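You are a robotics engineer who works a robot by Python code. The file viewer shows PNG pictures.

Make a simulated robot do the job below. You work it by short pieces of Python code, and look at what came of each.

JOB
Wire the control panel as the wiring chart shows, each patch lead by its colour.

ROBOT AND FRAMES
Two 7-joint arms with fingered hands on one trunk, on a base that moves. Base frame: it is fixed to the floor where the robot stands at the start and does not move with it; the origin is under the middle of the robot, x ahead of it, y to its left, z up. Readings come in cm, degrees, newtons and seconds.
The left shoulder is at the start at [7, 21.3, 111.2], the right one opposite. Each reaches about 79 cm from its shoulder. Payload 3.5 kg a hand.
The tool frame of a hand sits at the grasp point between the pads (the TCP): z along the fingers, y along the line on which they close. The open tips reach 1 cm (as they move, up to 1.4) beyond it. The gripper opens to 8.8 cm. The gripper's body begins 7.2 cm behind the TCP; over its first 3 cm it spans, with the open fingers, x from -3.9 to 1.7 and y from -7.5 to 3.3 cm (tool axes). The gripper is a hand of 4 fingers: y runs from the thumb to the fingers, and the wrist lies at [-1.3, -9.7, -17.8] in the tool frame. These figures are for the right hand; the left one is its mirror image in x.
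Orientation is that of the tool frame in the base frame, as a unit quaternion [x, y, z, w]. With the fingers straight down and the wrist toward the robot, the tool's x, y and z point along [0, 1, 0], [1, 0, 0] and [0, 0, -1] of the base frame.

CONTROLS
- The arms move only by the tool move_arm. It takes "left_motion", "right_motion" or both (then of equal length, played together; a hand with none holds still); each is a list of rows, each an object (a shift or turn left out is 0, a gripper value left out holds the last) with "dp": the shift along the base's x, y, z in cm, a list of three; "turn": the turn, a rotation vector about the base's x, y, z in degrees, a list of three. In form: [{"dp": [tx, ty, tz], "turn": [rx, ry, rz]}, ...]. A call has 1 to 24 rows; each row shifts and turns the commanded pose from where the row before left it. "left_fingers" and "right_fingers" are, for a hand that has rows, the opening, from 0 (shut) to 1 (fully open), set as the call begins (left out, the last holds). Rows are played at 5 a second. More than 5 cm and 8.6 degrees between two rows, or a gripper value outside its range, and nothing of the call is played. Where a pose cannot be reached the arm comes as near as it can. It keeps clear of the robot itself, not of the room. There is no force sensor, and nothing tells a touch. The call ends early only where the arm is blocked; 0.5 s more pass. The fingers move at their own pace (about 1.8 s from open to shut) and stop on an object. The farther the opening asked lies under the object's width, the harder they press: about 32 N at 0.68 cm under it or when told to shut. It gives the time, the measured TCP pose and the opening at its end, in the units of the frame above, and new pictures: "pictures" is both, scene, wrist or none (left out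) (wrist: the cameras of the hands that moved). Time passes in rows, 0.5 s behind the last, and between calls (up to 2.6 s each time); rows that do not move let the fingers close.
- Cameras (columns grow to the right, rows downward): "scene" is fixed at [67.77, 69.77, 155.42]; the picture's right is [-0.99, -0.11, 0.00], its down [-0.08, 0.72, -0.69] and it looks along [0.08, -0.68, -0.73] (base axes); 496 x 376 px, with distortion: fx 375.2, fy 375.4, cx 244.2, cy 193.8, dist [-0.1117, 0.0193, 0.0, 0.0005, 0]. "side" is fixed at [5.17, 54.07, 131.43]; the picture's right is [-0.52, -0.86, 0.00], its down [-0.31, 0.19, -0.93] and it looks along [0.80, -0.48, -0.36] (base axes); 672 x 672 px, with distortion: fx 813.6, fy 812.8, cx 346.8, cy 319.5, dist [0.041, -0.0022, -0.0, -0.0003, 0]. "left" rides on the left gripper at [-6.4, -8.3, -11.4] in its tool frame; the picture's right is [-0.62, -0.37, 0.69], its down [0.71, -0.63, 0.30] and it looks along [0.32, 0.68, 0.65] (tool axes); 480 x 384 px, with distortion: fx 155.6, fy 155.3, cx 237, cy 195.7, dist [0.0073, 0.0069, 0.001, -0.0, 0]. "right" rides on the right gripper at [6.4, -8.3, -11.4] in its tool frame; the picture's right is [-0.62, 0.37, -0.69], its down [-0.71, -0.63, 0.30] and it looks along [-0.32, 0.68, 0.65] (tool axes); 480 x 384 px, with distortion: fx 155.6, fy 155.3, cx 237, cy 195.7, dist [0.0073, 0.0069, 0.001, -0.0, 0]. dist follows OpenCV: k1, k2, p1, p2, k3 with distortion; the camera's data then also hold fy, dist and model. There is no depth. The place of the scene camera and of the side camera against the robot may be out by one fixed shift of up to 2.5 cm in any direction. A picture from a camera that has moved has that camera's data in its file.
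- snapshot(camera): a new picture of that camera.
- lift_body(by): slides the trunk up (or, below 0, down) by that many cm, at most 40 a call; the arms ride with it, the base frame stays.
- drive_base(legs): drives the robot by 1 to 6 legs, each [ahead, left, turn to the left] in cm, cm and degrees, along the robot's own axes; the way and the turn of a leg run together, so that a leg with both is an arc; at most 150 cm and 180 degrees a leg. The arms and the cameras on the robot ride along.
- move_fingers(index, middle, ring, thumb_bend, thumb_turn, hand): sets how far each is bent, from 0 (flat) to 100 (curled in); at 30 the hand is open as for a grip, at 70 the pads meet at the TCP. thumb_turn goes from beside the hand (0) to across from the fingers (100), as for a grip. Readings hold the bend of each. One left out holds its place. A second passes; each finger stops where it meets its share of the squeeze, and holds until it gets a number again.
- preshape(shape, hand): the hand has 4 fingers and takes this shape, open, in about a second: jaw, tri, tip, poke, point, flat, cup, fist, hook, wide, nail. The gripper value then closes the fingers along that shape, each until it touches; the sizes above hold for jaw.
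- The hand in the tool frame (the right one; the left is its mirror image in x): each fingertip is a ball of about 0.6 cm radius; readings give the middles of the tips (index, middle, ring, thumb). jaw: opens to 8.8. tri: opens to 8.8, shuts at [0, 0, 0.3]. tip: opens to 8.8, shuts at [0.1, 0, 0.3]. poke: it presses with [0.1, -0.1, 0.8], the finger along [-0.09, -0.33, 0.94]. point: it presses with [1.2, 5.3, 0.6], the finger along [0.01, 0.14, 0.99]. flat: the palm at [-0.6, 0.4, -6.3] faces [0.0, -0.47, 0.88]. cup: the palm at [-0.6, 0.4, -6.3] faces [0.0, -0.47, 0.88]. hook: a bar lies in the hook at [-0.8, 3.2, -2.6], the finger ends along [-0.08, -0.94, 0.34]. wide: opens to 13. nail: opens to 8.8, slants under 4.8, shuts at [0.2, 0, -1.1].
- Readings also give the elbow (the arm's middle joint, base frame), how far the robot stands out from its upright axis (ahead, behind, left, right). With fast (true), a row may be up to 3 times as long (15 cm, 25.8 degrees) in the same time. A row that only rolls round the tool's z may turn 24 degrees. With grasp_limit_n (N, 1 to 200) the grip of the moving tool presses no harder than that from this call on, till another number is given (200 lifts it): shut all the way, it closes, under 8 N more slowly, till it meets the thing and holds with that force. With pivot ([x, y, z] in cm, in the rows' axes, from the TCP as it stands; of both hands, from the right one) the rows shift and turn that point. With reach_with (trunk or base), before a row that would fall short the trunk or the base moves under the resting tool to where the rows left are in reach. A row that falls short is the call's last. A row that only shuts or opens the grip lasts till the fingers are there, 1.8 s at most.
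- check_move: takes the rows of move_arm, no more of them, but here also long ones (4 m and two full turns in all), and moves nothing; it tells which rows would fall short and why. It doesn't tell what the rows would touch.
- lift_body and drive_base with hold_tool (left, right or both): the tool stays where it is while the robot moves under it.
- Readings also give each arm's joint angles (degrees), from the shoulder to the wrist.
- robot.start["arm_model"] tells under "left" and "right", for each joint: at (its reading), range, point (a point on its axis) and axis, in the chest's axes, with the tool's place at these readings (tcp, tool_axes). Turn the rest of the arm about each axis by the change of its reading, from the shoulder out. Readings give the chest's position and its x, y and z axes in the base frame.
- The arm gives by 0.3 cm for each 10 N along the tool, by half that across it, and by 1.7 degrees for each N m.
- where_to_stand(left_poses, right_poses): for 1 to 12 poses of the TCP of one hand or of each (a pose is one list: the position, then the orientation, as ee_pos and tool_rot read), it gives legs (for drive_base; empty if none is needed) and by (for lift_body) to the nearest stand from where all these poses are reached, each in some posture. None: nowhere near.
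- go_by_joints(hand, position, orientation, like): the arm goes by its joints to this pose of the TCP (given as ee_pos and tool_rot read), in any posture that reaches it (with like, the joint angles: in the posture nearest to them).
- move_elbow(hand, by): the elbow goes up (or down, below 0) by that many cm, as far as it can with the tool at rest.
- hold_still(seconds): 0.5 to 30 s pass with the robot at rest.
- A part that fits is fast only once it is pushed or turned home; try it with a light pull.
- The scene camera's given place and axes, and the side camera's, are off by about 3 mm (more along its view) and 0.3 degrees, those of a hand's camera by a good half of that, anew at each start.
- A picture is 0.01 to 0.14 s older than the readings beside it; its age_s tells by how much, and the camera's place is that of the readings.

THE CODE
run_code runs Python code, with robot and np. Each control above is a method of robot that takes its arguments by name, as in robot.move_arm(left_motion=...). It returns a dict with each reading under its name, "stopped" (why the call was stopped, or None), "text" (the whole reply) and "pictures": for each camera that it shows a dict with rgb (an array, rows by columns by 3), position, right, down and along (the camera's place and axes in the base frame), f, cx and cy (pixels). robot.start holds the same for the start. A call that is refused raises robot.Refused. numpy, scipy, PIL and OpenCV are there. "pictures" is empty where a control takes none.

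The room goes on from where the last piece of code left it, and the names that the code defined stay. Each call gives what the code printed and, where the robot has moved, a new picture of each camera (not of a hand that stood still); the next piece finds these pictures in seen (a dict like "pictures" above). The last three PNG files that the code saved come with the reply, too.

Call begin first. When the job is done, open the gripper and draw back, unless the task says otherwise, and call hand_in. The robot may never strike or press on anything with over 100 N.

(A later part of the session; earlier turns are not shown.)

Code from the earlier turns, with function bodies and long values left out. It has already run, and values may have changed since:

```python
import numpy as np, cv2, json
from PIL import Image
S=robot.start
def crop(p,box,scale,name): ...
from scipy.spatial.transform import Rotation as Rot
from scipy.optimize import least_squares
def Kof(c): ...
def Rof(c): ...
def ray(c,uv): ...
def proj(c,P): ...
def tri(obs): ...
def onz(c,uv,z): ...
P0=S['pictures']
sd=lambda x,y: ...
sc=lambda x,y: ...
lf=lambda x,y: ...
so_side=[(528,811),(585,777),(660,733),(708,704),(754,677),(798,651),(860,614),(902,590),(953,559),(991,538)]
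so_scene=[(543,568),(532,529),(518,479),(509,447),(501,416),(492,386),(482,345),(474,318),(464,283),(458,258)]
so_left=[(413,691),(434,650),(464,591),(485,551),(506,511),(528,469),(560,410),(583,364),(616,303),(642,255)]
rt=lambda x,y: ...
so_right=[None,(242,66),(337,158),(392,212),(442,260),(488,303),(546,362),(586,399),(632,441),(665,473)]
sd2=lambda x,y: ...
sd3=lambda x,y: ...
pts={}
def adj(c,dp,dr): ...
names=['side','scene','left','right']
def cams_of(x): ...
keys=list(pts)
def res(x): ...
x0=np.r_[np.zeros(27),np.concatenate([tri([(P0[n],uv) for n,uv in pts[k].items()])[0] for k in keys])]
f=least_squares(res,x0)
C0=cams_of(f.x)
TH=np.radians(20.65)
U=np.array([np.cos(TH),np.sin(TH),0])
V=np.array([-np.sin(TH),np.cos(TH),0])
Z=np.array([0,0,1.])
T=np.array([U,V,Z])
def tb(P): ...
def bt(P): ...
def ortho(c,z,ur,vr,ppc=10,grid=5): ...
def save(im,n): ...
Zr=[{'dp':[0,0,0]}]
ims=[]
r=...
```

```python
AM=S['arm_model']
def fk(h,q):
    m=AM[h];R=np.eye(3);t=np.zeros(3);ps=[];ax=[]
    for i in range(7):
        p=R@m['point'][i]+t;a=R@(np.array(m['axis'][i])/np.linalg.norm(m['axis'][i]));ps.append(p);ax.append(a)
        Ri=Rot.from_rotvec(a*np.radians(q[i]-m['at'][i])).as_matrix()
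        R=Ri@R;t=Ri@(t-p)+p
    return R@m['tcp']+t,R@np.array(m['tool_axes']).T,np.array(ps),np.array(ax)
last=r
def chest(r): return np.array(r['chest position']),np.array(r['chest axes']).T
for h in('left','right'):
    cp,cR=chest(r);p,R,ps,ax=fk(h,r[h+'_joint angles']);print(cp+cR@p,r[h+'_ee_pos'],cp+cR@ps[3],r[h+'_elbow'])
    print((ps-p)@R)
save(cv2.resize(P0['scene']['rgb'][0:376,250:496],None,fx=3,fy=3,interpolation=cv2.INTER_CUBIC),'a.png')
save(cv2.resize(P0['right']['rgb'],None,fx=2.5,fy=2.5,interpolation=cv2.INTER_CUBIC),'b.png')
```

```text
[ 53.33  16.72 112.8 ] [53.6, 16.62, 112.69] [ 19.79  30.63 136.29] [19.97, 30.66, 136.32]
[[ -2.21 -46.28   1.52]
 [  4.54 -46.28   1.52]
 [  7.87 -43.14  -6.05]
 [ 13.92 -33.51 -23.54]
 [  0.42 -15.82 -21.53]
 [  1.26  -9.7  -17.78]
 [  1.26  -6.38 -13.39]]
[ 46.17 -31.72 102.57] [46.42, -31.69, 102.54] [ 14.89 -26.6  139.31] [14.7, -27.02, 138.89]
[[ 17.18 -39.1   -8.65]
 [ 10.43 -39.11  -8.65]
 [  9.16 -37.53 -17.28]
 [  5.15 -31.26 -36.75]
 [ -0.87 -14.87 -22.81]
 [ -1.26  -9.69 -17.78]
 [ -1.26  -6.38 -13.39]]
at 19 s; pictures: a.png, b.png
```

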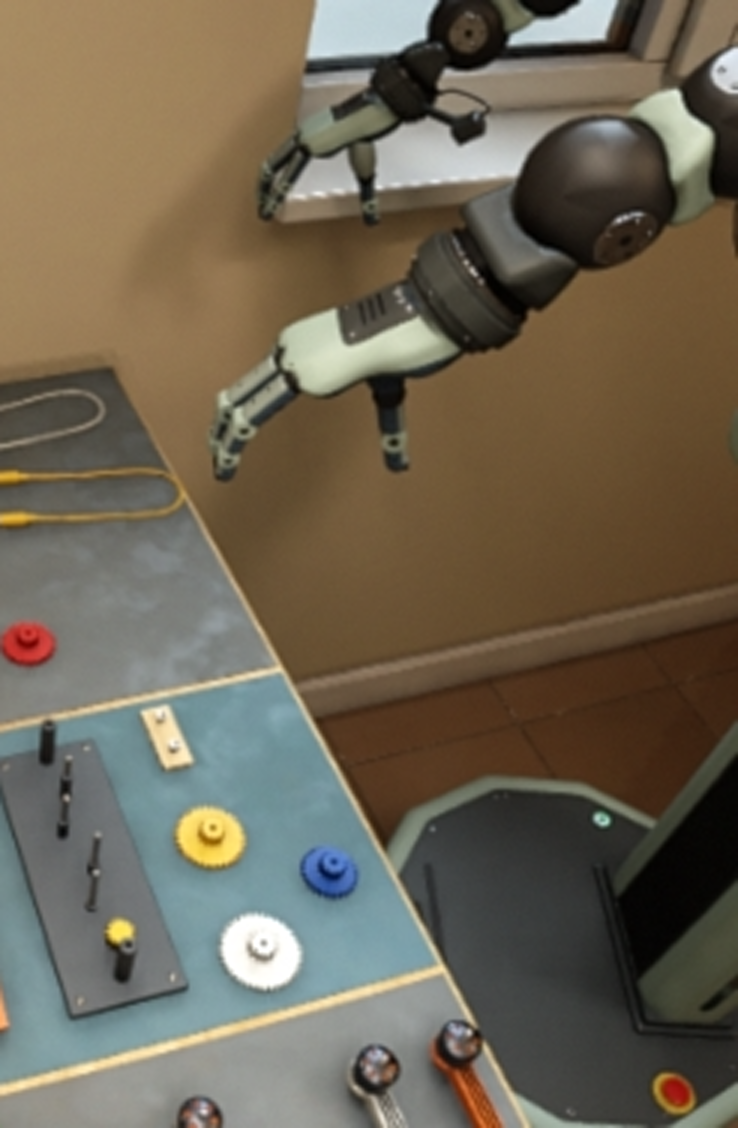

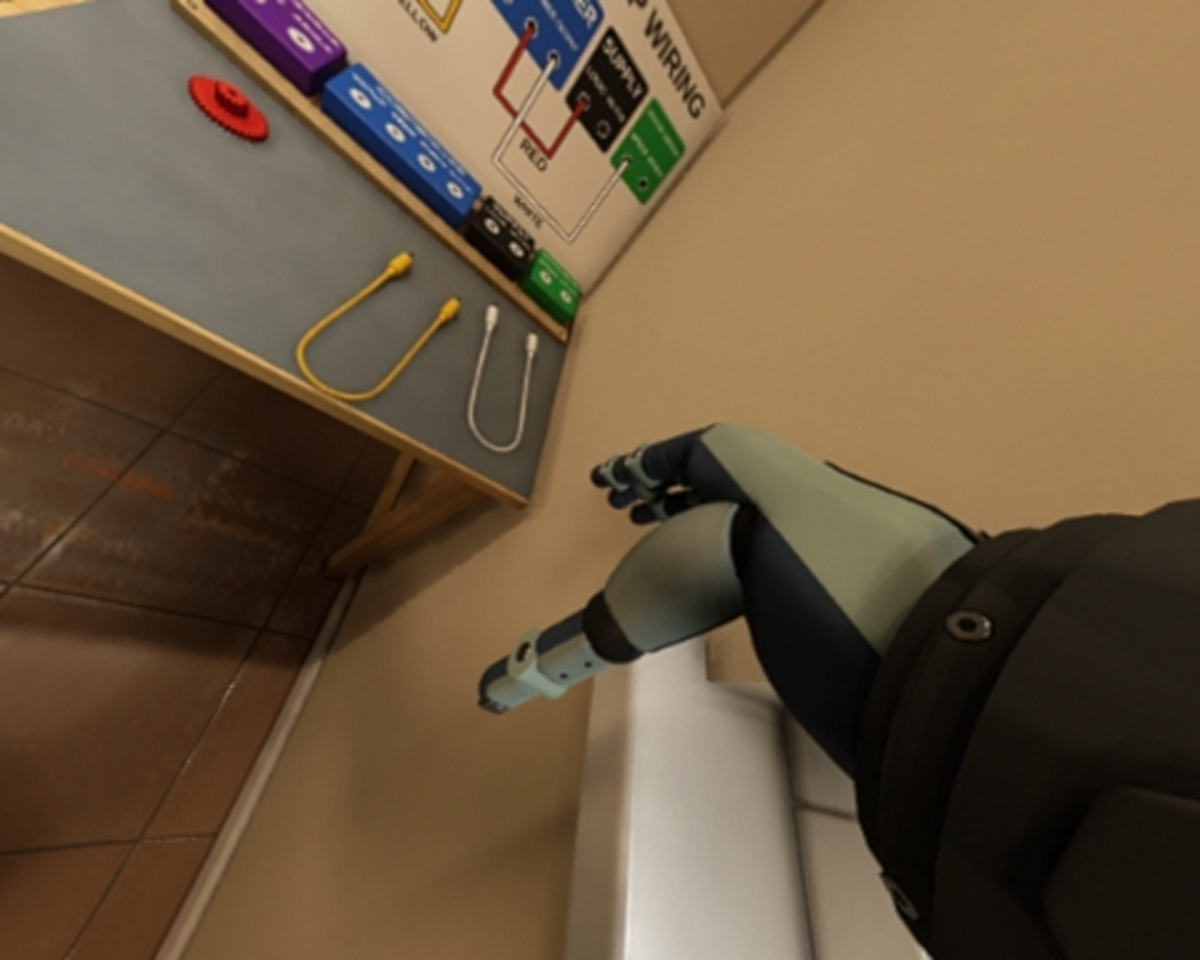

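```python
s3=lambda x,y:(250+(x+.5)/3-.5,(y+.5)/3-.5)
r25=lambda x,y:((x+.5)/2.5-.5,(y+.5)/2.5-.5)
for z in [96,98,100,102]:
    print(z,tb(onz(C0['scene'],s3(286,200),z)),tb(onz(C0['scene'],s3(510,175),z)),tb(onz(C0['right'],r25(632,680),z)),tb(onz(C0['right'],r25(622,950),z)))
print('skirting',tb(onz(C0['scene'],s3(320,718),0)),tb(onz(C0['scene'],s3(735,622),0)),tb(onz(C0['right'],r25(160,950),0)),tb(onz(C0['right'],r25(345,580),0)))
for z in [15,20,25,30]:
    print(z,[onz(C0['scene'],s3(*p),z) for p in [(390,845),(410,808),(490,775),(590,785),(530,1120)]])
print('table corner',tri([(C0['scene'],s3(110,368)),(C0['right'],r25(528,500))]),tb(tri([(C0['scene'],s3(110,368)),(C0['right'],r25(528,500))])[0]))
print('corner', [tb(onz(C0['side'],(334,y),z))for y,z in[(160,100),(160,104),(160,108)]])
o,d=ray(C0['side'],(334,100));o2,d2=ray(C0['right'],r25(790,35))
A=np.c_[d[:2],-d2[:2]];t=np.linalg.solve(A,(o2-o)[:2]);print(tb(o+d*t[0]))
```

```text
96 [ 27.95 -59.77  96.  ] [ -0.73 -60.23  96.  ] [ 29.78 -57.19  96.  ] [ 18.54 -57.68  96.  ]
98 [ 29.97 -56.32  98.  ] [  2.27 -56.76  98.  ] [ 29.43 -54.93  98.  ] [ 19.46 -55.37  98.  ]
100 [ 31.99 -52.86 100.  ] [  5.28 -53.29 100.  ] [ 29.09 -52.67 100.  ] [ 20.38 -53.05 100.  ]
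102 [ 34.01 -49.4  102.  ] [  8.29 -49.81 102.  ] [ 28.75 -50.4  102.  ] [ 21.3  -50.73 102.  ]
skirting [  3.56 -55.83   0.  ] [-85.27 -55.49   0.  ] [ -9.59 -56.34   0.  ] [ 51.2 -56.1   0. ]
15 [array([ 19.06, -17.71,  15.  ]), array([ 15.36, -24.22,  15.  ]), array([  2.32, -31.22,  15.  ]), array([-12.91, -30.81,  15.  ]), array([ 5.93, 19.7 , 15.  ])]
20 [array([ 20.78, -14.61,  20.  ]), array([ 17.2 , -20.89,  20.  ]), array([  4.63, -27.63,  20.  ]), array([-10.05, -27.24,  20.  ]), array([ 8.12, 21.46, 20.  ])]
25 [array([ 22.49, -11.5 ,  25.  ]), array([ 19.05, -17.55,  25.  ]), array([  6.95, -24.04,  25.  ]), array([ -7.18, -23.66,  25.  ]), array([10.3 , 23.22, 25.  ])]
30 [array([24.2, -8.4, 30. ]), array([ 20.9 , -14.21,  30.  ]), array([  9.26, -20.45,  30.  ]), array([ -4.32, -20.09,  30.  ]), array([12.49, 24.98, 30.  ])]
table corner (array([ 64.68, -35.75,  79.57]), [0.04, 0.04]) [ 47.91 -56.26  79.57]
corner [array([130.88, -85.48, 100.  ]), array([116.47, -67.71, 104.  ]), array([102.07, -49.95, 108.  ])]
[108.02 -57.31 115.98]
at 19 s; pictures: none, as the robot has not moved
```

```python
def pose(h,r=None):
    r=r or last
    return np.array(r[h+'_ee_pos']),Rot.from_quat(r[h+'_tool_rot']).as_matrix()
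def mkrows(p0,R0,p1,R1,step=3.5,ang=7.5,n=None):
    rv=Rot.from_matrix(R1@R0.T).as_rotvec(degrees=True)
    n=n or max(1,int(np.ceil(max(np.linalg.norm(p1-p0)/step,np.linalg.norm(rv)/ang))))
    return [{'dp':((p1-p0)/n).tolist(),'turn':(rv/n).tolist()} for _ in range(n)]
def play(h,rows,pictures='none',**kw):
    global last
    for i in range(0,len(rows),24):
        last=robot.move_arm(**{h+'_motion':rows[i:i+24]},pictures=pictures if i+24>=len(rows) else 'none',**kw)
        if last['stopped']: print('STOPPED',last['stopped']);break
    return last
def err(h,p1,R1):
    p,R=pose(h);return tb(p1-p),tb(Rot.from_matrix(R1@R.T).as_rotvec(degrees=True))
def goto(h,p1,R1=None,step=3.5,ang=7.5,verbose=True,**kw):
    p0,R0=pose(h);p1=np.array(p1,float);R1=R0 if R1 is None else R1
    play(h,mkrows(p0,R0,p1,R1,step,ang),**kw)
    if verbose: print(h,'at',tb(pose(h)[0]),'err',*err(h,p1,R1),'q',last[h+'_joint angles'],'elbow',tb(last[h+'_elbow']),'gap',last[h+'_finger_gap'])
def snap(c):
    global last
    last=robot.snapshot(camera=c);return last['pictures'][c]
def frame(y,z):
    z=np.array(z,float);z/=np.linalg.norm(z);y=np.array(y,float);y-=z*(y@z);y/=np.linalg.norm(y);return np.c_[np.cross(y,z),y,z]
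def fixcam(n,c):
    d=dict(C0[n]);d['rgb']=c['rgb'];return d
last=robot.preshape(shape='tip',hand='left')
p=np.array([48,20,112.]);dv=p-C0['side']['position'];dv/=np.linalg.norm(dv)
Rv=frame(dv,-Z-dv*(-Z@dv))
goto('left',p,Rv,left_fingers=0.14)
c=fixcam('side',snap('side'))
def planeview(c,o,e1,e2,r1,r2,ppc=40,grid=1):
    a=np.arange(r1[0],r1[1],1/ppc);b=np.arange(r2[0],r2[1],1/ppc);A,B=np.meshgrid(a,b)
    P=o+A.reshape(-1,1)*e1+B.reshape(-1,1)*e2
    uv=proj(c,P).astype(np.float32).reshape(A.shape+(2,))
    im=cv2.remap(np.ascontiguousarray(c['rgb']),uv[...,0],uv[...,1],cv2.INTER_CUBIC)
    if grid:
        o2=im.copy()
        for x in np.arange(np.ceil(r1[0]/grid)*grid,r1[1],grid):
            X=int(round((x-r1[0])*ppc));cv2.line(o2,(X,0),(X,im.shape[0]),(255,255,255),1)
        for y in np.arange(np.ceil(r2[0]/grid)*grid,r2[1],grid):
            Y=int(round((y-r2[0])*ppc));cv2.line(o2,(0,Y),(im.shape[1],Y),(255,255,255),1)
        im=cv2.addWeighted(im,.8,o2,.2,0)
        for x in np.arange(np.ceil(r1[0]/grid)*grid,r1[1],grid): cv2.putText(im,'%g'%x,(int((x-r1[0])*ppc)+2,12),0,0.4,(0,255,255),1)
        for y in np.arange(np.ceil(r2[0]/grid)*grid,r2[1],grid): cv2.putText(im,'%g'%y,(2,int((y-r2[0])*ppc)-2),0,0.4,(0,255,255),1)
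    return im
def gam(im,g=0.6): return (255*(im/255.)**g).astype(np.uint8)
p,R=pose('left')
save(gam(planeview(c,p,-R[:,0],R[:,2],(-8,12),(-22,3),45)),'a.png')
print(last['left_fingertips'])
```

```text
left at [ 52.     1.87 111.94] err [-0.03 -0.08  0.06] [0.42 0.11 0.11] q [159.3, 24.4, 31.3, 93.1, 42.5, -51.1, -57.5] elbow [ 29.    23.45 135.82] gap 1.69
Traceback (most recent call last):
  File "code8", line 49, in <module>
    p,R=pose('left')
        ~~~~^^^^^^^^
  File "code8", line 4, in pose
    return np.array(r[h+'_ee_pos']),Rot.from_quat(r[h+'_tool_rot']).as_matrix()
                    ~^^^^^^^^^^^^^
KeyError: 'left_ee_pos'
at 21 s; pictures: scene, left, side
```

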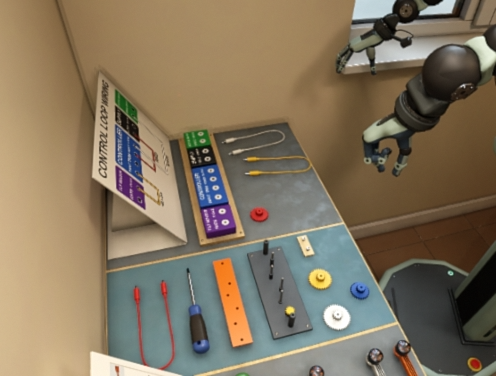

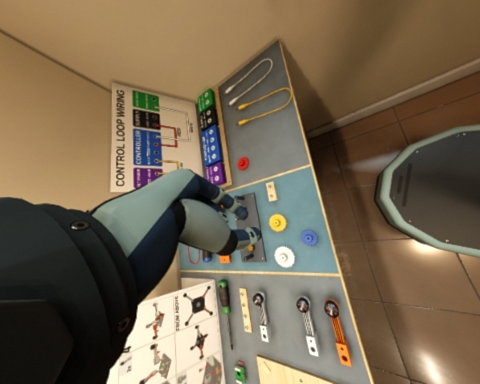

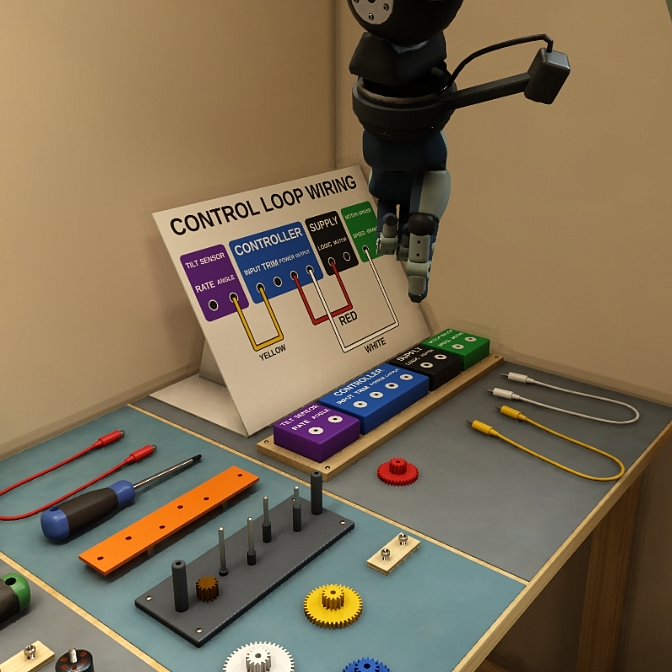

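```python
print({k:v for k,v in last.items() if k!='pictures'})
def snap(c): return robot.snapshot(camera=c)['pictures'][c]
def refresh():
    global last
    last=robot.hold_still(seconds=0.5);return last
refresh()
p,R=pose('left');print(p,last['left_fingertips'])
c=fixcam('side',snap('side'))
save(gam(planeview(c,p,-R[:,0],R[:,2],(-5,10),(-18,2),50)),'a.png')
Rv2=Rv@Rot.from_rotvec([0,0,np.radians(-90)]).as_matrix()
print(robot.check_move(left_motion=mkrows(p,R,p,Rv2))['text'])
Rv3=Rv@Rot.from_rotvec([0,0,np.radians(90)]).as_matrix()
print(robot.check_move(left_motion=mkrows(p,R,p,Rv3))['text'])
```

```text
{'stopped': None, 'text': 'taken', 'taken': ''}
[ 48.    20.06 111.96] [[-0.12, 0.39, 0.06], [0.57, -0.35, -4.08], [2.07, -0.58, -4.8], [-0.11, -0.56, 0.02]]
every row is in reach
left fingertips at the last pose, as now bent (base frame): [[48.3, 20.4, 111.8], [48.3, 19.5, 116.0], [47.2, 19.9, 117.1], [47.7, 19.6, 111.9]]
every row is in reach
left fingertips at the last pose, as now bent (base frame): [[47.6, 19.8, 111.9], [49.7, 19.1, 115.6], [51.1, 18.4, 115.8], [48.2, 20.5, 112.0]]
at 22 s; pictures: scene, left, side, a.png
```

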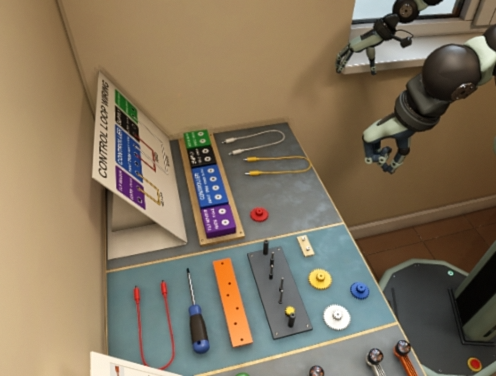

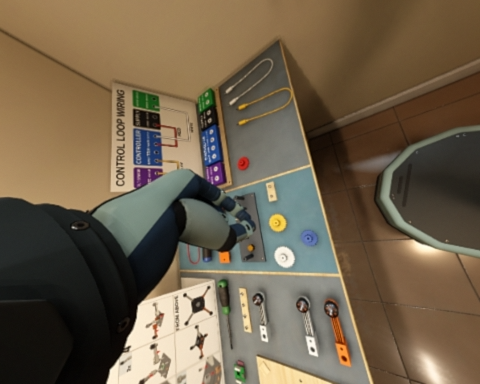

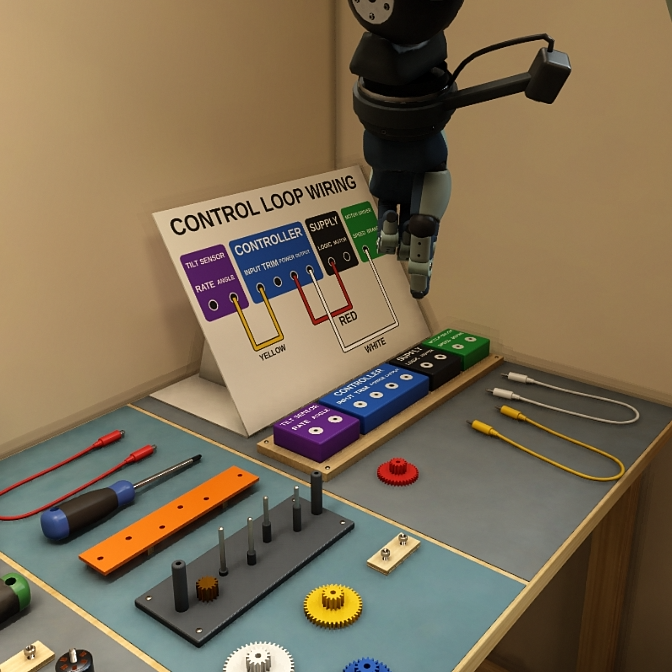

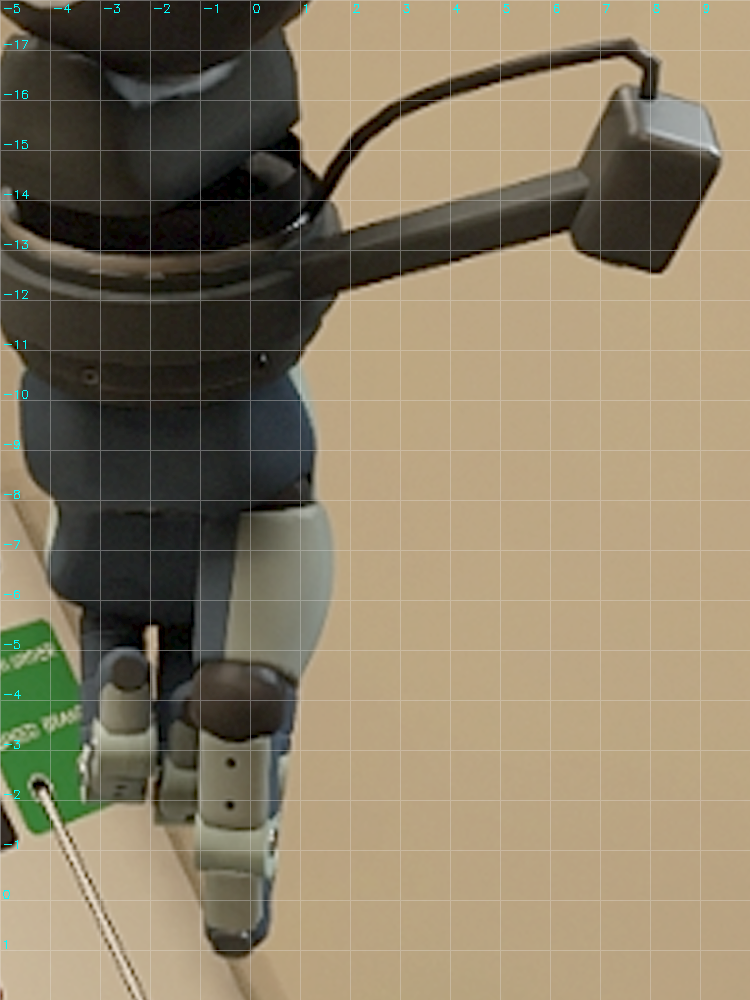

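```python
print(last['left_finger_gap'],last['left_bend'])
goto('left',p,Rv3,left_fingers=0.3)
for i in range(3):
    refresh();print(last['left_finger_gap'],last['left_bend'],last['left_fingertips'])
play('left',Zr*3,left_fingers=0.15)
for i in range(3):
    refresh();print(last['left_finger_gap'],last['left_bend'],last['left_fingertips'])
p,R=pose('left')
c=fixcam('side',snap('side'))
save(gam(planeview(c,p,R[:,1],R[:,2],(-10,6),(-14,2),60)),'a.png')
```

```text
1.27 [71.0, 94.0, 96.0, 66.0, 100.0]
left at [ 52.03   1.86 111.9 ] err [-0.04 -0.02  0.06] [-0.47  0.23  0.37] q [134.6, 13.6, 22.4, 56.0, 4.0, -113.9, -110.9] elbow [ 37.14  15.08 129.42] gap 2.68
2.68 [57.0, 93.0, 95.0, 58.0, 100.0] [[-0.05, 1.87, 0.28], [0.61, -0.29, -3.91], [2.07, -0.59, -4.66], [-0.09, -2.03, 0.24]]
2.68 [57.0, 93.0, 95.0, 58.0, 100.0] [[-0.05, 1.87, 0.28], [0.61, -0.29, -3.91], [2.07, -0.59, -4.66], [-0.09, -2.03, 0.24]]
2.68 [57.0, 93.0, 95.0, 58.0, 100.0] [[-0.05, 1.87, 0.28], [0.61, -0.29, -3.91], [2.07, -0.59, -4.66], [-0.09, -2.03, 0.24]]
1.28 [64.0, 93.0, 95.0, 65.0, 100.0] [[0.03, 1.11, 0.27], [0.61, -0.29, -3.91], [2.07, -0.59, -4.66], [0.01, -1.25, 0.39]]
1.28 [64.0, 93.0, 95.0, 65.0, 100.0] [[0.03, 1.11, 0.27], [0.61, -0.29, -3.91], [2.07, -0.59, -4.66], [0.01, -1.25, 0.39]]
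1.28 [64.0, 93.0, 95.0, 65.0, 100.0] [[0.03, 1.11, 0.27], [0.61, -0.29, -3.91], [2.07, -0.59, -4.66], [0.01, -1.25, 0.39]]
at 29 s; pictures: scene, left, side, a.png
```

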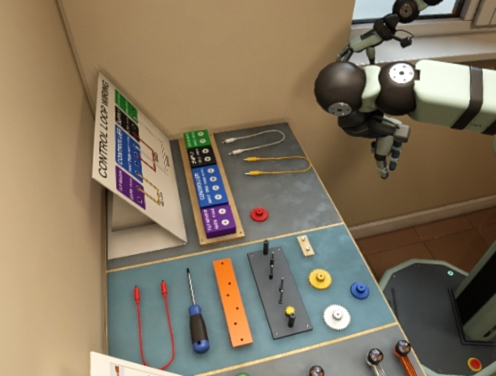

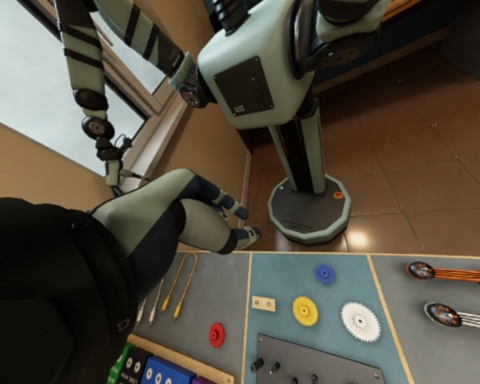

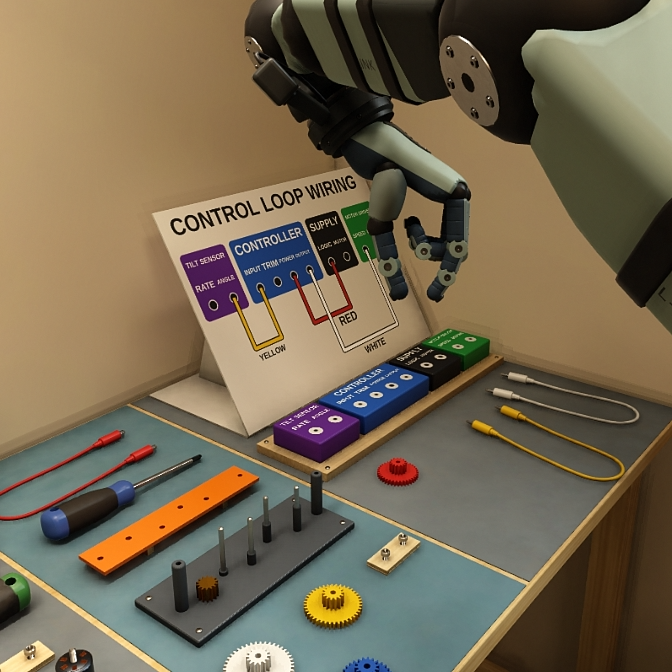

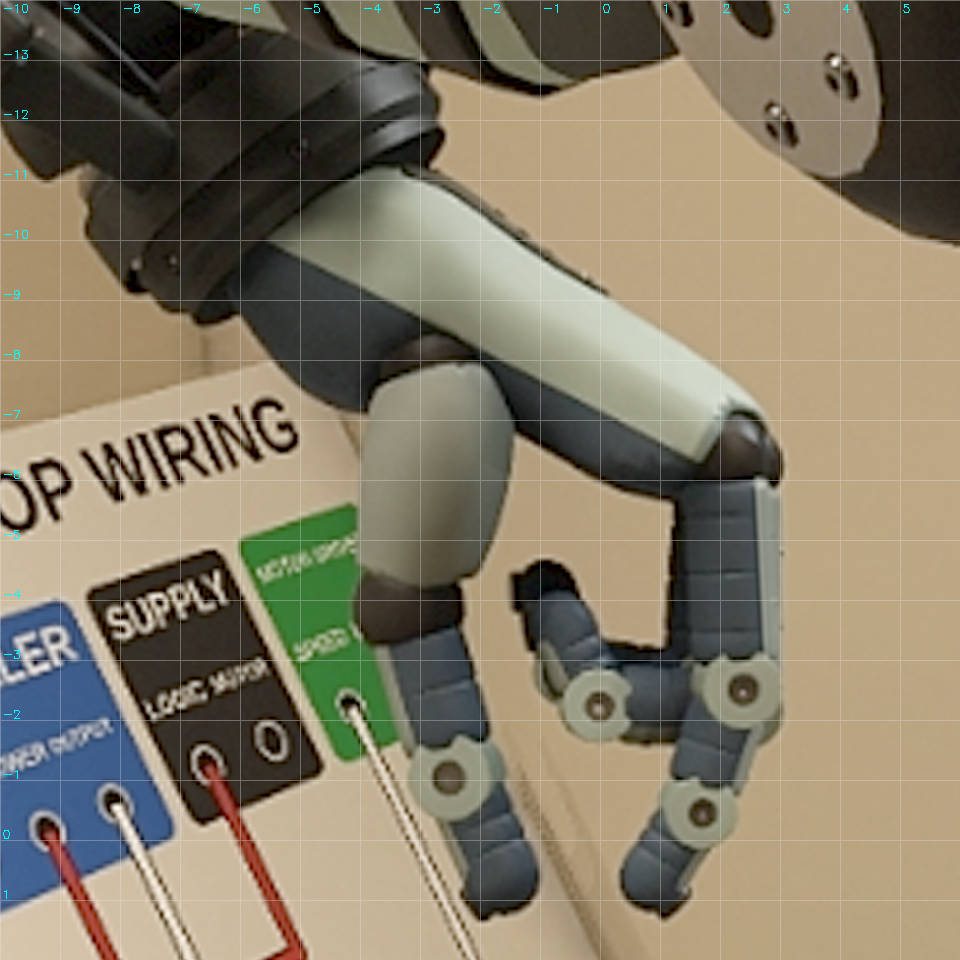

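```python
def Rz(a): return Rot.from_rotvec([0,0,np.radians(a)]).as_matrix()
def pickR(d,s,t=40):
    d=np.array(d,float);d[2]=0;d/=np.linalg.norm(d);t=np.radians(t)
    return frame(s*np.cross(Z,d),-Z*np.cos(t)+d*np.sin(t))
def insR(d,s,psi,t=40):
    d=np.array(d,float);d[2]=0;d/=np.linalg.norm(d)
    return Rz(psi)@Rot.from_rotvec(np.cross(Z,d)*np.pi/2).as_matrix()@pickR(d,s,t)
LIM=np.array(AM['left']['range'])
def ik(h,cp,cR,p,R,q0,it=60,w=0.02):
    pc=cR.T@(p-cp);Rc=cR.T@R;q=np.array(q0,float);mid=LIM.mean(1);hw=(LIM[:,1]-LIM[:,0])/2
    for i in range(it):
        pp,RR,ps,ax=fk(h,q)
        e=np.r_[(pc-pp)/20,Rot.from_matrix(Rc@RR.T).as_rotvec()]
        J=np.r_[np.cross(ax,pp-ps).T/20,ax.T]
        Jp=J.T@np.linalg.inv(J@J.T+1e-3*np.eye(6))
        g=-((q-mid)/hw)**5*(0.5 if i<it-10 else 0)
        dq=Jp@e+(np.eye(7)-Jp@J)@g
        dq*=min(1,0.4/np.abs(dq).max())
        q=np.clip(q+np.degrees(dq),LIM[:,0],LIM[:,1])
    return q,np.linalg.norm(e),np.min(np.minimum(q-LIM[:,0],LIM[:,1]-q)),cp+ps@cR.T
def stand(u,v,phi,H): return bt([u,v,H]),Rz(phi+20.65)
import time
t0=time.time()
cases={'W2':('right',[68.6,-50.4,81],pickR(U,-1)),'Y1':('right',[65.4,-34.3,81],pickR(U,-1))}
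for psi in(45,90,120):
    cases['s8_%d'%psi]=('right',[77.4,-48,86],insR(U,-1,psi));cases['s1_%d'%psi]=('right',[77.4,-19.7,86],insR(U,-1,psi))
for st in[(27,-5,-20,118),(27,-12,0,118),(27,-12,-20,118),(27,0,-40,118)]:
    print(st)
    for k,(h,p,R) in cases.items():
        q,e,m,ps=ik(h,*stand(*st),bt(p),R,[60,30,0,70,0,0,0])
        print('  ',k,q.round(),round(e,3),round(m),'elbow',tb(ps[3]).round(),'wrist',tb(ps[5]).round())
print(time.time()-t0)
```

```text
(27, -5, -20, 118)
   W2 [ 95.  31.  37. 101.  47.  56.  63.] 0.0 37 elbow [ 46. -49. 118.] wrist [ 56. -41.  94.]
   Y1 [ 96. -16.  27. 110.  77.  36. 131.] 0.0 7 elbow [ 56. -28. 118.] wrist [ 53. -25.  94.]
   s8_45 [ 71. -23. -47.  17.  45. -61.   2.] 0.018 0 elbow [ 54. -27. 107.] wrist [ 80. -32.  98.]
   s1_45 [ 77. -23. -34.  42.  81. -72.  -4.] 1.939 0 elbow [ 54. -27. 110.] wrist [ 72. -39.  97.]
   s8_90 [ 98.  12.  42.  81.  53.  45. -54.] 0.0 31 elbow [ 52. -41. 120.] wrist [ 68. -35.  98.]
   s1_90 [ 73. -23.  83.  45.  84.  69. -49.] 0.145 0 elbow [ 54. -22. 110.] wrist [69. -7. 98.]
   s8_120 [109.  16.  12.  95.  -6.  42. -89.] 0.0 39 elbow [ 50. -44. 125.] wrist [ 63. -42.  98.]
   s1_120 [ 74.   4.  80.  91.  55.  74. -91.] 0.0 27 elbow [ 53. -36. 109.] wrist [ 63. -13.  98.]
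(27, -12, 0, 118)
   W2 [ 37.  72.  91. 121. -24.  85. -23.] 0.0 23 elbow [ 41. -60. 109.] wrist [ 56. -41.  94.]
   Y1 [ 46.  46.  79. 125.  -8. 115.  -1.] 0.014 0 elbow [ 50. -53. 102.] wrist [ 53. -25.  94.]
   s8_45 [ 96. -12.  -3.  65.  63. -27.   5.] 0.0 11 elbow [ 63. -27. 118.] wrist [ 80. -32.  98.]
   s1_45 [ 76. -23. -41.  40.  71. -82.   4.] 1.275 0 elbow [ 60. -23. 110.] wrist [ 83. -28.  98.]
   s8_90 [108.   4.  12. 104.  59.  34.  -5.] 0.0 25 elbow [ 63. -35. 125.] wrist [ 68. -35.  98.]
   s1_90 [ 95. -23.  37.  68.  84.  11.  -8.] 0.197 0 elbow [ 60. -20. 118.] wrist [ 70. -10.  98.]
   s8_120 [116.  20.  -5. 116.  -3.  60. -72.] 0.0 28 elbow [ 60. -43. 128.] wrist [ 63. -42.  98.]
   s1_120 [102. -18.  39.  98.  77.  38. -10.] 0.0 5 elbow [ 61. -22. 122.] wrist [ 63. -13.  98.]
(27, -12, -20, 118)
   W2 [ 97.   7.  28. 103.  63.  47. 100.] 0.0 21 elbow [ 53. -46. 119.] wrist [ 56. -41.  94.]
   Y1 [ 93. -23.  33. 105.  84.  28. 135.] 0.048 0 elbow [ 56. -31. 117.] wrist [ 53. -25.  94.]
   s8_45 [ 65. -23. -59.   6.  48. -75.   3.] 0.201 0 elbow [ 53. -34. 105.] wrist [ 79. -36.  98.]
   s1_45 [ 84. -23. -28.  53.  69. -80.  15.] 2.263 0 elbow [ 55. -34. 113.] wrist [ 72. -47.  98.]
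   s8_90 [ 97.   1.  43.  80.  65.  42. -40.] 0.0 19 elbow [ 54. -43. 120.] wrist [ 68. -35.  98.]
   s1_90 [  57.  -21.  100.   55.   39.  100. -108.] 0.0 2 elbow [ 52. -30. 104.] wrist [68. -7. 98.]
   s8_120 [106.  16.  27. 100.   9.  49. -87.] 0.0 39 elbow [ 50. -50. 124.] wrist [ 63. -42.  98.]
   s1_120 [  66.   -5.   87.   83.   49.   81. -104.] 0.0 18 elbow [ 53. -38. 106.] wrist [ 63. -13.  98.]
(27, 0, -40, 118)
   W2 [87. 16. 50. 77. 31. 44. 31.] 0.0 39 elbow [ 37. -44. 115.] wrist [ 56. -41.  94.]
   Y1 [87. -4. 51. 92. 72. 54. 81.] 0.0 12 elbow [ 44. -36. 115.] wrist [ 53. -25.  94.]
   s8_45 [ 74. -23. -70.  25.  -0. -61.  38.] 0.679 0 elbow [ 44. -32. 108.] wrist [ 71. -39.  99.]
   s1_45 [ 82. -23. -17.  46.  84. -62.  -4.] 2.59 0 elbow [ 46. -30. 111.] wrist [ 58. -45.  97.]
   s8_90 [ 83.  -3.  62.  49.  33.  39. -99.] 0.0 20 elbow [ 43. -36. 113.] wrist [ 68. -35.  98.]
   s1_90 [  62.  -23.   88.   52.   28.   81. -121.] 0.115 0 elbow [ 45. -25. 106.] wrist [68. -9. 98.]
   s8_120 [  95.    3.   31.   65.   -2.   20. -103.] 0.0 26 elbow [ 41. -40. 118.] wrist [ 63. -42.  98.]
   s1_120 [  79.  -11.   69.   78.   30.   56. -111.] 0.0 12 elbow [ 45. -32. 112.] wrist [ 63. -13.  98.]
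1.3457612991333008
at 29 s; pictures: none, as the robot has not moved
```

```python
cases={'W2':('left',[68.6,-50.4,81],pickR(U,-1,45)),'Y1':('left',[65.4,-34.3,81],pickR(U,-1,45))}
for psi in(60,90,135):
    cases['s8_%d'%psi]=('left',[77.4,-48,86],insR(U,-1,psi,45));cases['s1_%d'%psi]=('left',[77.4,-19.7,86],insR(U,-1,psi,45))
cases['obs8']=('right',[66,-50,85],frame(U,-Z))
cases['obs8b']=('right',[68,-42,85],Rz(-45)@frame(U,-Z))
for st in[(30,-15,-20,118),(30,-15,-20,126),(30,-10,-35,122),(30,-18,0,122)]:
    cp,cR=stand(*st);print(st,'shoulders',tb(cp+cR@[7,21.3,0]),tb(cp+cR@[7,-21.3,0]))
    for k,(h,p,R) in cases.items():
        q,e,m,ps=ik(h,cp,cR,bt(p),R,[90,30,0,70,0,0,0])
        print('  ',k,q.round(),round(e,3),round(m),'elbow',tb(ps[3]).round(),'wrist',tb(ps[5]).round())
```

```text
(30, -15, -20, 118) shoulders [ 43.86   2.62 118.  ] [ 29.29 -37.41 118.  ]
   W2 [  71.  -16.   68.   70.   23.   55. -116.] 0.0 7 elbow [ 64. -16. 108.] wrist [ 57. -41.  94.]
   Y1 [ 81.   1.  55. 112.  31.  74. -92.] 0.0 24 elbow [ 70.  -9. 112.] wrist [ 54. -25.  94.]
   s8_60 [ 82.   7.  63.  71.   6.  11. -23.] 0.0 30 elbow [ 71.  -6. 113.] wrist [ 76. -31.  98.]
   s1_60 [106.  39.  15. 109. -31.   7. -32.] 0.0 35 elbow [ 72.  12. 122.] wrist [76. -3. 98.]
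   s8_90 [76.  3. 74. 79. 22. 49. -5.] 0.0 26 elbow [ 70.  -8. 110.] wrist [ 68. -35.  98.]
   s1_90 [101.  39.  21. 123. -32.  47. -25.] 0.0 21 elbow [ 72.  11. 120.] wrist [68. -6. 98.]
   s8_135 [ 57. -19.  95.  54.   9.  91. -14.] 0.0 4 elbow [ 61. -16. 103.] wrist [ 61. -45.  98.]
   s1_135 [103. -20.  29. 118.  81.  37. 139.] 0.0 3 elbow [ 65. -17. 122.] wrist [ 61. -17.  98.]
   obs8 [123.  28.   8. 121.  -4.  27. -46.] 0.0 23 elbow [ 47. -58. 130.] wrist [ 56. -51. 103.]
   obs8b [113.  -0.  38. 116.  60.  25.  47.] 0.0 23 elbow [ 56. -45. 128.] wrist [ 60. -36. 103.]
(30, -15, -20, 126) shoulders [ 43.86   2.62 126.  ] [ 29.29 -37.41 126.  ]
   W2 [  60.  -21.   58.   53.    8.   47. -124.] 0.0 2 elbow [ 60. -17. 111.] wrist [ 57. -41.  94.]
   Y1 [  76.   -6.   36.   98.   -1.   71. -107.] 0.0 17 elbow [ 68. -11. 117.] wrist [ 54. -25.  94.]
   s8_60 [ 69.   2.  64.  55.   1.   5. -32.] 0.0 25 elbow [ 69.  -8. 114.] wrist [ 76. -31.  98.]
   s1_60 [ 88.  37.  22.  95. -35.   5. -35.] 0.0 49 elbow [ 72.  10. 123.] wrist [76. -3. 98.]
   s8_90 [ 63.   0.  72.  65.   4.  44. -21.] 0.0 23 elbow [ 67.  -9. 112.] wrist [ 68. -35.  98.]
   s1_90 [ 82.  37.  27. 109. -40.  43. -32.] 0.0 35 elbow [ 72.  10. 120.] wrist [68. -6. 98.]
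   s8_135 [ 50. -23.  86.  31.  -1.  76. -15.] 0.249 0 elbow [ 57. -17. 109.] wrist [ 64. -43.  96.]
   s1_135 [ 56.  32.  74. 109.  17.  95.  14.] 0.0 20 elbow [ 68.   8. 111.] wrist [ 61. -17.  98.]
   obs8 [106.  26.  10. 110. -12.  31. -50.] 0.0 34 elbow [ 50. -58. 131.] wrist [ 56. -51. 103.]
   obs8b [ 97.   1.  37. 105.  60.  35.  42.] 0.0 24 elbow [ 57. -46. 127.] wrist [ 60. -36. 103.]
(30, -10, -35, 122) shoulders [ 47.95   3.43 122.  ] [ 23.52 -31.46 122.  ]
   W2 [  69.  -10.   65.   62.   22.   54. -109.] 0.0 13 elbow [ 65. -18. 111.] wrist [ 57. -41.  94.]
   Y1 [ 75.   6.  54. 105.  37.  78. -82.] 0.0 29 elbow [ 71. -12. 113.] wrist [ 54. -25.  94.]
   s8_60 [ 83.  14.  50.  72.  -3.  17. -12.] 0.0 37 elbow [ 74.  -9. 117.] wrist [ 76. -31.  98.]
   s1_60 [ 99.  52.  14. 111. -36.  14. -39.] 0.0 33 elbow [ 76.  11. 122.] wrist [76. -3. 98.]
   s8_90 [78.  9. 64. 77. 21. 51. 10.] 0.0 32 elbow [ 72. -11. 115.] wrist [ 68. -35.  98.]
   s1_90 [ 81.  54.  31. 122. -46.  51. -44.] 0.0 22 elbow [ 76.  12. 117.] wrist [68. -6. 98.]
   s8_135 [ 56. -12.  98.  46.  17.  88.  -1.] 0.0 11 elbow [ 62. -18. 107.] wrist [ 61. -45.  98.]
   s1_135 [ 95. -19.  21. 115.  80.  32. 151.] 0.0 4 elbow [ 64. -21. 122.] wrist [ 61. -17.  98.]
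   obs8 [106.  22.  26.  98.   2.  14. -55.] 0.0 45 elbow [ 40. -55. 127.] wrist [ 56. -51. 103.]
   obs8b [98.  1. 49. 96. 58. 32. 16.] 0.0 24 elbow [ 48. -47. 124.] wrist [ 60. -36. 103.]
(30, -18, 0, 122) shoulders [ 37.    3.3 122. ] [ 37.  -39.3 122. ]
   W2 [  55.  -23.   65.   53.    6.   43. -145.] 0.452 0 elbow [ 58. -11. 106.] wrist [ 61. -36.  92.]
   Y1 [  77.  -12.   44.   99.   -4.   60. -124.] 0.0 11 elbow [ 64.  -5. 114.] wrist [ 54. -25.  94.]
   s8_60 [ 66. -21.  73.  35.  14.  -8. -45.] 0.0 2 elbow [ 61. -10. 111.] wrist [ 76. -31.  98.]
   s1_60 [ 90.  21.  34.  87. -21.  -6. -32.] 0.0 44 elbow [ 65.  12. 120.] wrist [76. -3. 98.]
   s8_90 [ 57. -16.  84.  56.   8.  37. -43.] 0.0 7 elbow [ 60.  -8. 107.] wrist [ 68. -35.  98.]
   s1_90 [ 89.  23.  38. 104. -18.  34. -23.] 0.0 40 elbow [ 64.  13. 119.] wrist [68. -6. 98.]
   s8_135 [ 48. -23.  81.  32.  -5.  73. -28.] 0.584 0 elbow [ 56. -11. 105.] wrist [ 64. -38.  95.]
   s1_135 [ 60.  19.  80. 105.  31.  87.  10.] 0.0 28 elbow [ 62.  10. 107.] wrist [ 61. -17.  98.]
   obs8 [116.  31. -22. 130. -39.  43. -55.] 0.0 14 elbow [ 60. -55. 131.] wrist [ 56. -51. 103.]
   obs8b [108.   2.  22. 127.  59.  32.  73.] 0.0 17 elbow [ 66. -39. 129.] wrist [ 60. -36. 103.]
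at 29 s; pictures: none, as the robot has not moved
```

```python
Rdown=frame([1,0,0],-Z)
goto('left',[48,20,112],Rv)
goto('left',[45,20,108],Rz(-20)@Rdown)
last=robot.lift_body(by=8)
goto('right',[42,-18,104],Rz(-15)@Rdown)
print(last['right_elbow'],last['stands out'])
goto('right',[46,-9,96],Rz(-15)@Rdown)
print(last['right_elbow'],last['stands out'],last['chest position'])
```

```text
left at [ 51.88   1.86 112.01] err [ 0.09 -0.08 -0.01] [ 0.07 -0.01 -0.13] q [158.3, 24.8, 33.7, 92.5, 45.8, -50.6, -58.9] elbow [ 29.47  23.47 135.78] gap 1.28
left at [ 49.21   2.76 108.01] err [-0.04  0.08 -0.01] [-0.06  0.22 -0.05] q [162.2, 47.6, 44.5, 122.4, 52.2, -15.6, -35.7] elbow [ 29.17  33.39 130.94] gap 1.28
right at [ 32.96 -31.53 103.84] err [-0.   -0.13  0.16] [ 0.36 -0.01 -0.05] q [166.8, -11.9, 9.4, 140.0, 8.5, 8.1, 28.4] elbow [ 10.31 -19.84 146.44] gap 8.8
[16.64, -14.93, 146.44] [49.1, 26.5, 49.5, 27.4]
right at [ 40.03 -24.68  96.35] err [-0.16  0.04 -0.35] [-0.22 -0.07 -0.14] q [142.5, -11.5, 29.9, 124.0, 34.3, 10.4, 40.8] elbow [ 19.82 -22.36 140.32] gap 8.8
[26.43, -13.93, 140.32] [52.3, 26.5, 49.4, 27.4] [0.37, 0.3, 119.07]
at 38 s; pictures: scene, right, left, side
```

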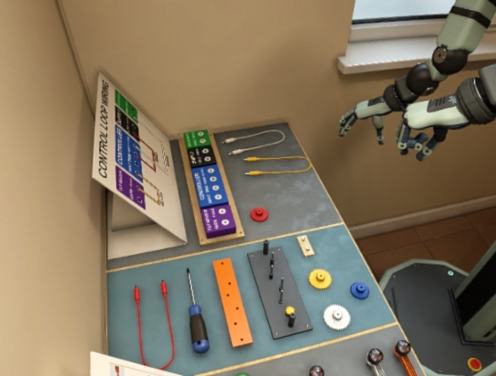

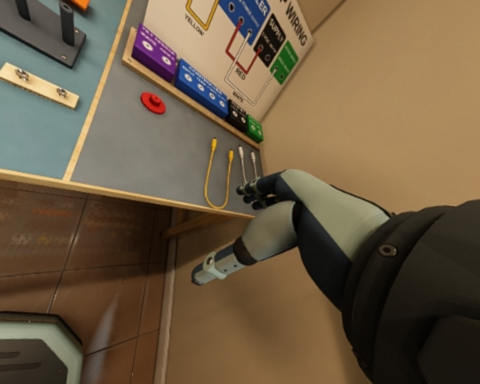

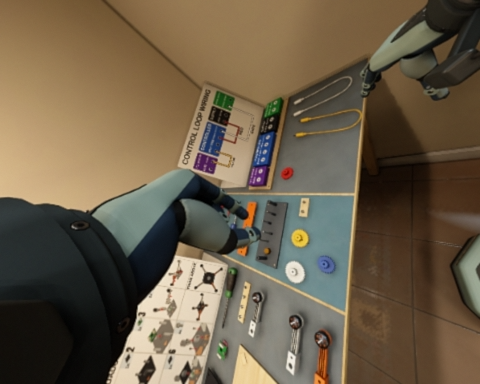

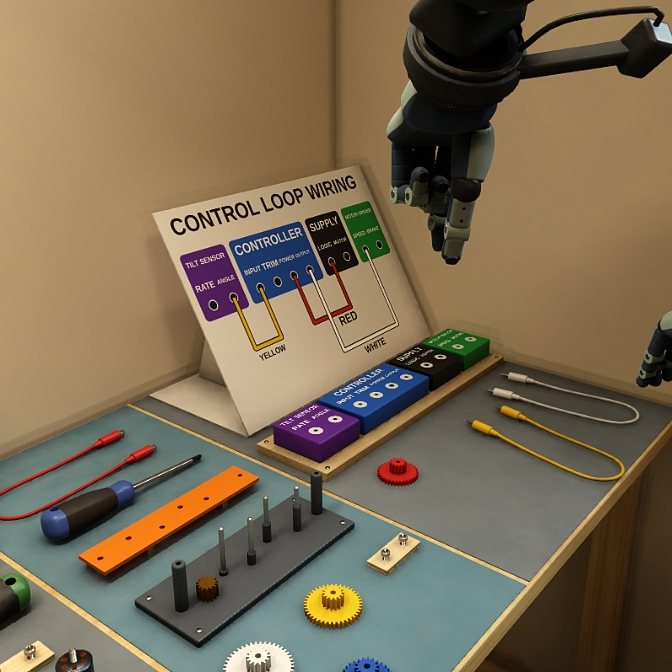

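```python
last=robot.preshape(shape='tip',hand='right')
play('right',Zr*2,right_fingers=0.15)
last=robot.drive_base(legs=[[32,2,0],[0,0,-9]])
print(last['text'])
print(tb(pose('left')[0]),tb(pose('right')[0]),tb(last['chest position']))
```

```text
time_s: 45.4
left_ee_pos: [79.9, 15.27, 115.93]
left_tool_rot: [0.859, 0.512, 0.0, -0.001]
left_finger_gap: 1.28
left_shape: tip
left_bend: [64.0, 93.0, 95.0, 65.0, 100.0]
left_fingertips: [[0.03, 1.11, 0.27], [0.61, -0.29, -3.91], [2.07, -0.59, -4.66], [0.01, -1.25, 0.39]]
left_joint angles: [161.7, 47.8, 45.2, 122.4, 52.7, -15.6, -35.8]
left_elbow: [53.66, 41.32, 138.72]
right_ee_pos: [76.58, -13.6, 96.21]
right_tool_rot: [0.836, 0.549, 0.0, -0.003]
right_finger_gap: 1.33
right_shape: tip
right_bend: [64.0, 93.0, 95.0, 65.0, 100.0]
right_fingertips: [[0.06, 1.27, 0.24], [-0.69, -0.33, -3.93], [-2.19, -0.64, -4.61], [0.04, -1.3, 0.33]]
right_joint angles: [142.5, -11.5, 29.9, 124.0, 34.2, 10.4, 40.8]
right_elbow: [56.19, -15.84, 140.6]
trunk travel left (down, up): [-75.5, 8.5]
robot x, y, heading: [31.96, 2.27, -8.4]
stands out: [49.8, 26.5, 49.3, 27.5]
chest position: [32.66, 2.23, 119.15]
chest axes: [[0.9892, -0.1464, -0.0033], [0.1464, 0.9892, -0.0007], [0.0033, 0.0002, 1.0]]
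[ 80.15 -13.89 115.93] [ 66.86 -39.73  96.21] [ 31.35  -9.43 119.15]
at 45 s; pictures: scene, right, left, side
```

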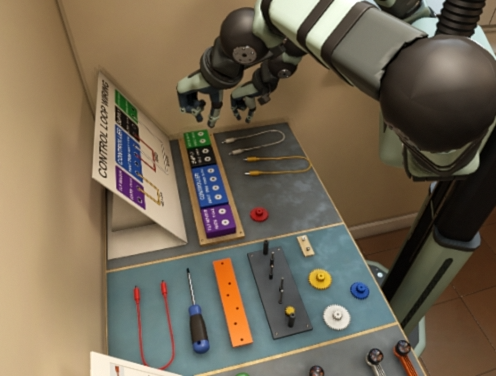

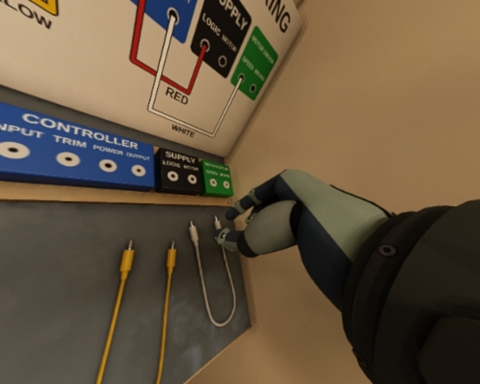

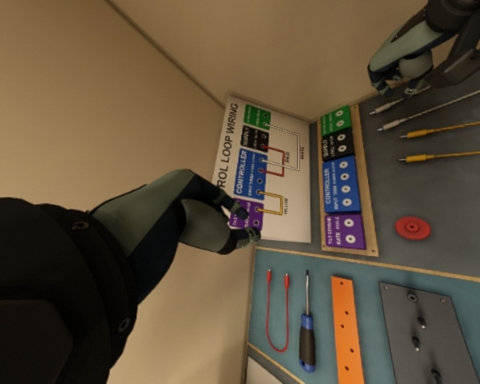

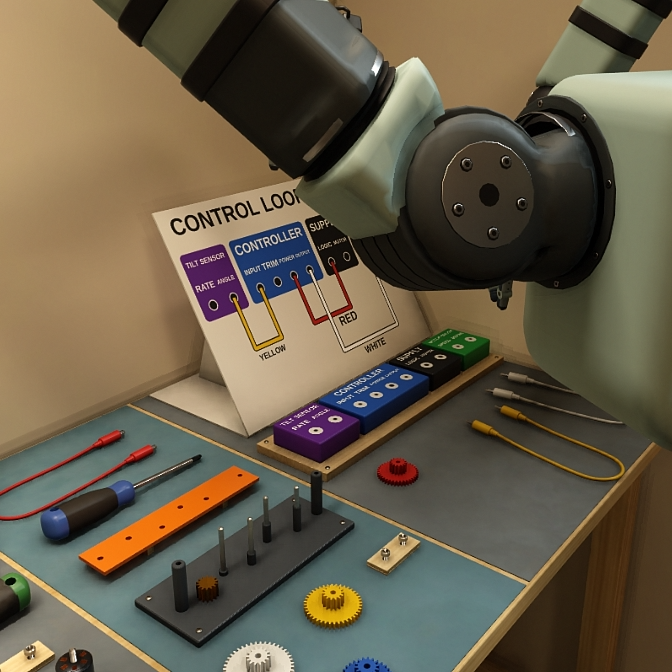

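```python
HS=np.array([[0,1.2,.3,.65],[0,-1.2,.3,.65],[0,-2.1,-1.4,.9],[0,-2.8,-4.2,1],[.4,-2.5,-6.3,1.4],[0,2.1,-.8,.7],[.3,2.8,-2.8,.7],[.5,2.7,-6.7,.8],[-1,.3,-2.4,.7],[-1,2.6,-2.4,.7],[-2.4,.2,-2.9,.8],[-2.5,2.3,-2.9,.8],[-2.6,2.5,-6.7,1.3],[-1.3,0,-7.7,2.5],[-1.3,-3,-9.5,2.8],[-1.3,-5.3,-11.9,3.6],[-1.3,-9.7,-17.8,4.6],[7,-8.8,-12.4,2.1],[4,-7.5,-12,1]])
def spheres(h,p,R):
    c=HS[:,:3]*([-1,1,1] if h=='left' else 1);return tb(p+c@R.T),HS[:,3]
def boxd(c,lo,hi): return np.linalg.norm(np.maximum(0,np.maximum(np.array(lo)-c,c-np.array(hi))),axis=1)
def clear(h,p,R):
    c,r=spheres(h,p,R)
    d={'table':boxd(c,(47.5,-57,70),(108,80,80))-r,'panel':np.minimum(boxd(c,(74.3,-54,70),(82.5,-14,83.8)),boxd(c,(73.2,-56,70),(84.5,-12.5,81.2)))-r,'wall':c[:,1]+57.2-r,'back':107.8-c[:,0]-r,
       'chart':np.hypot(np.maximum(0,(87.1-c[:,0])*.866+(c[:,2]-80)*.5),np.maximum(0,c[:,1]+14.5))-r,'posts':boxd(c,(65,-8,70),(74,14,85.5))-r}
    return {k:(round(float(v.min()),1),int(v.argmin())) for k,v in d.items()}
def handgap(pl,Rl,pr,Rr):
    a,ra=spheres('left',pl,Rl);b,rb=spheres('right',pr,Rr);D=np.linalg.norm(a[:,None]-b[None],axis=2)-ra[:,None]-rb[None];return round(D.min(),1)
def pathclear(h,p1,R1):
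    p0,R0=pose(h);rv=Rot.from_matrix(R1@R0.T).as_rotvec();out={};o='left' if h=='right' else 'right'
    for s in np.linspace(0,1,25):
        p=p0+(p1-p0)*s;R=Rot.from_rotvec(rv*s).as_matrix()@R0
        for k,v in clear(h,p,R).items(): out[k]=min(out.get(k,99),v[0])
        out['other']=min(out.get('other',99),handgap(p,R,*pose(o)) if h=='left' else handgap(*pose(o),p,R))
    return out
def sgo(h,pt,R=None,minc=1.0,**kw):
    p1=bt(pt);R=pose(h)[1] if R is None else R
    c=pathclear(h,p1,R)
    if min(c.values())<minc: raise Exception('clearance %s'%c)
    goto(h,p1,R,**kw)
def Rt(yaw=0,roll=0,pitch=0):
    # fingers down, wrist toward robot (table axes); roll about U, pitch about V, then yaw
    return Rz(yaw)@Rot.from_rotvec(V*np.radians(pitch)).as_matrix()@Rot.from_rotvec(U*np.radians(roll)).as_matrix()@frame(U,-Z)
CAL=[]
def calshot(h):
    c=snap(h);p,R=pose(h);CAL.append((h,c,p,R));return c
refresh();calshot('right');calshot('left')
ims=[]
for pt,R in [([74,-44,91],Rt(-25,-20,10)),([76,-48,89],Rt(-40,-35,15)),([76,-36,90],Rt(-30,-35,20)),([66,-46,86],Rt(-25,-20,0))]:
    sgo('right',pt,R);refresh();ims.append(calshot('right')['rgb'])
save(cv2.resize(np.vstack([np.hstack(ims[:2]),np.hstack(ims[2:])]),None,fx=1.6,fy=1.6,interpolation=cv2.INTER_CUBIC),'a.png')
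```

```text
right at [ 73.97 -44.05  90.87] err [0.03 0.05 0.13] [-0.15 -0.01  0.25] q [122.5, -13.1, 25.5, 91.3, 38.3, -4.8, -2.9] elbow [ 52.63 -36.69 132.03] gap 1.34
right at [ 75.99 -47.92  89.01] err [ 0.01 -0.08 -0.01] [ 0.12 -0.21 -0.25] q [102.7, -23.1, 18.2, 53.0, 59.6, -26.1, -18.6] elbow [ 55.98 -33.32 122.19] gap 1.34
right at [ 75.72 -38.68  89.69] err [0.28 2.68 0.31] [0.64 0.95 2.49] q [96.5, -23.6, 49.3, 44.0, 83.0, -5.0, -36.8] elbow [ 56.5  -32.19 120.13] gap 1.34
right at [ 66.11 -46.06  86.33] err [-0.11  0.06 -0.33] [ 0.22  0.37 -0.06] q [108.2, 8.8, 43.4, 111.7, 64.5, 34.4, 1.7] elbow [ 50.62 -47.54 126.08] gap 1.34
at 54 s; pictures: scene, right, side, a.png
```

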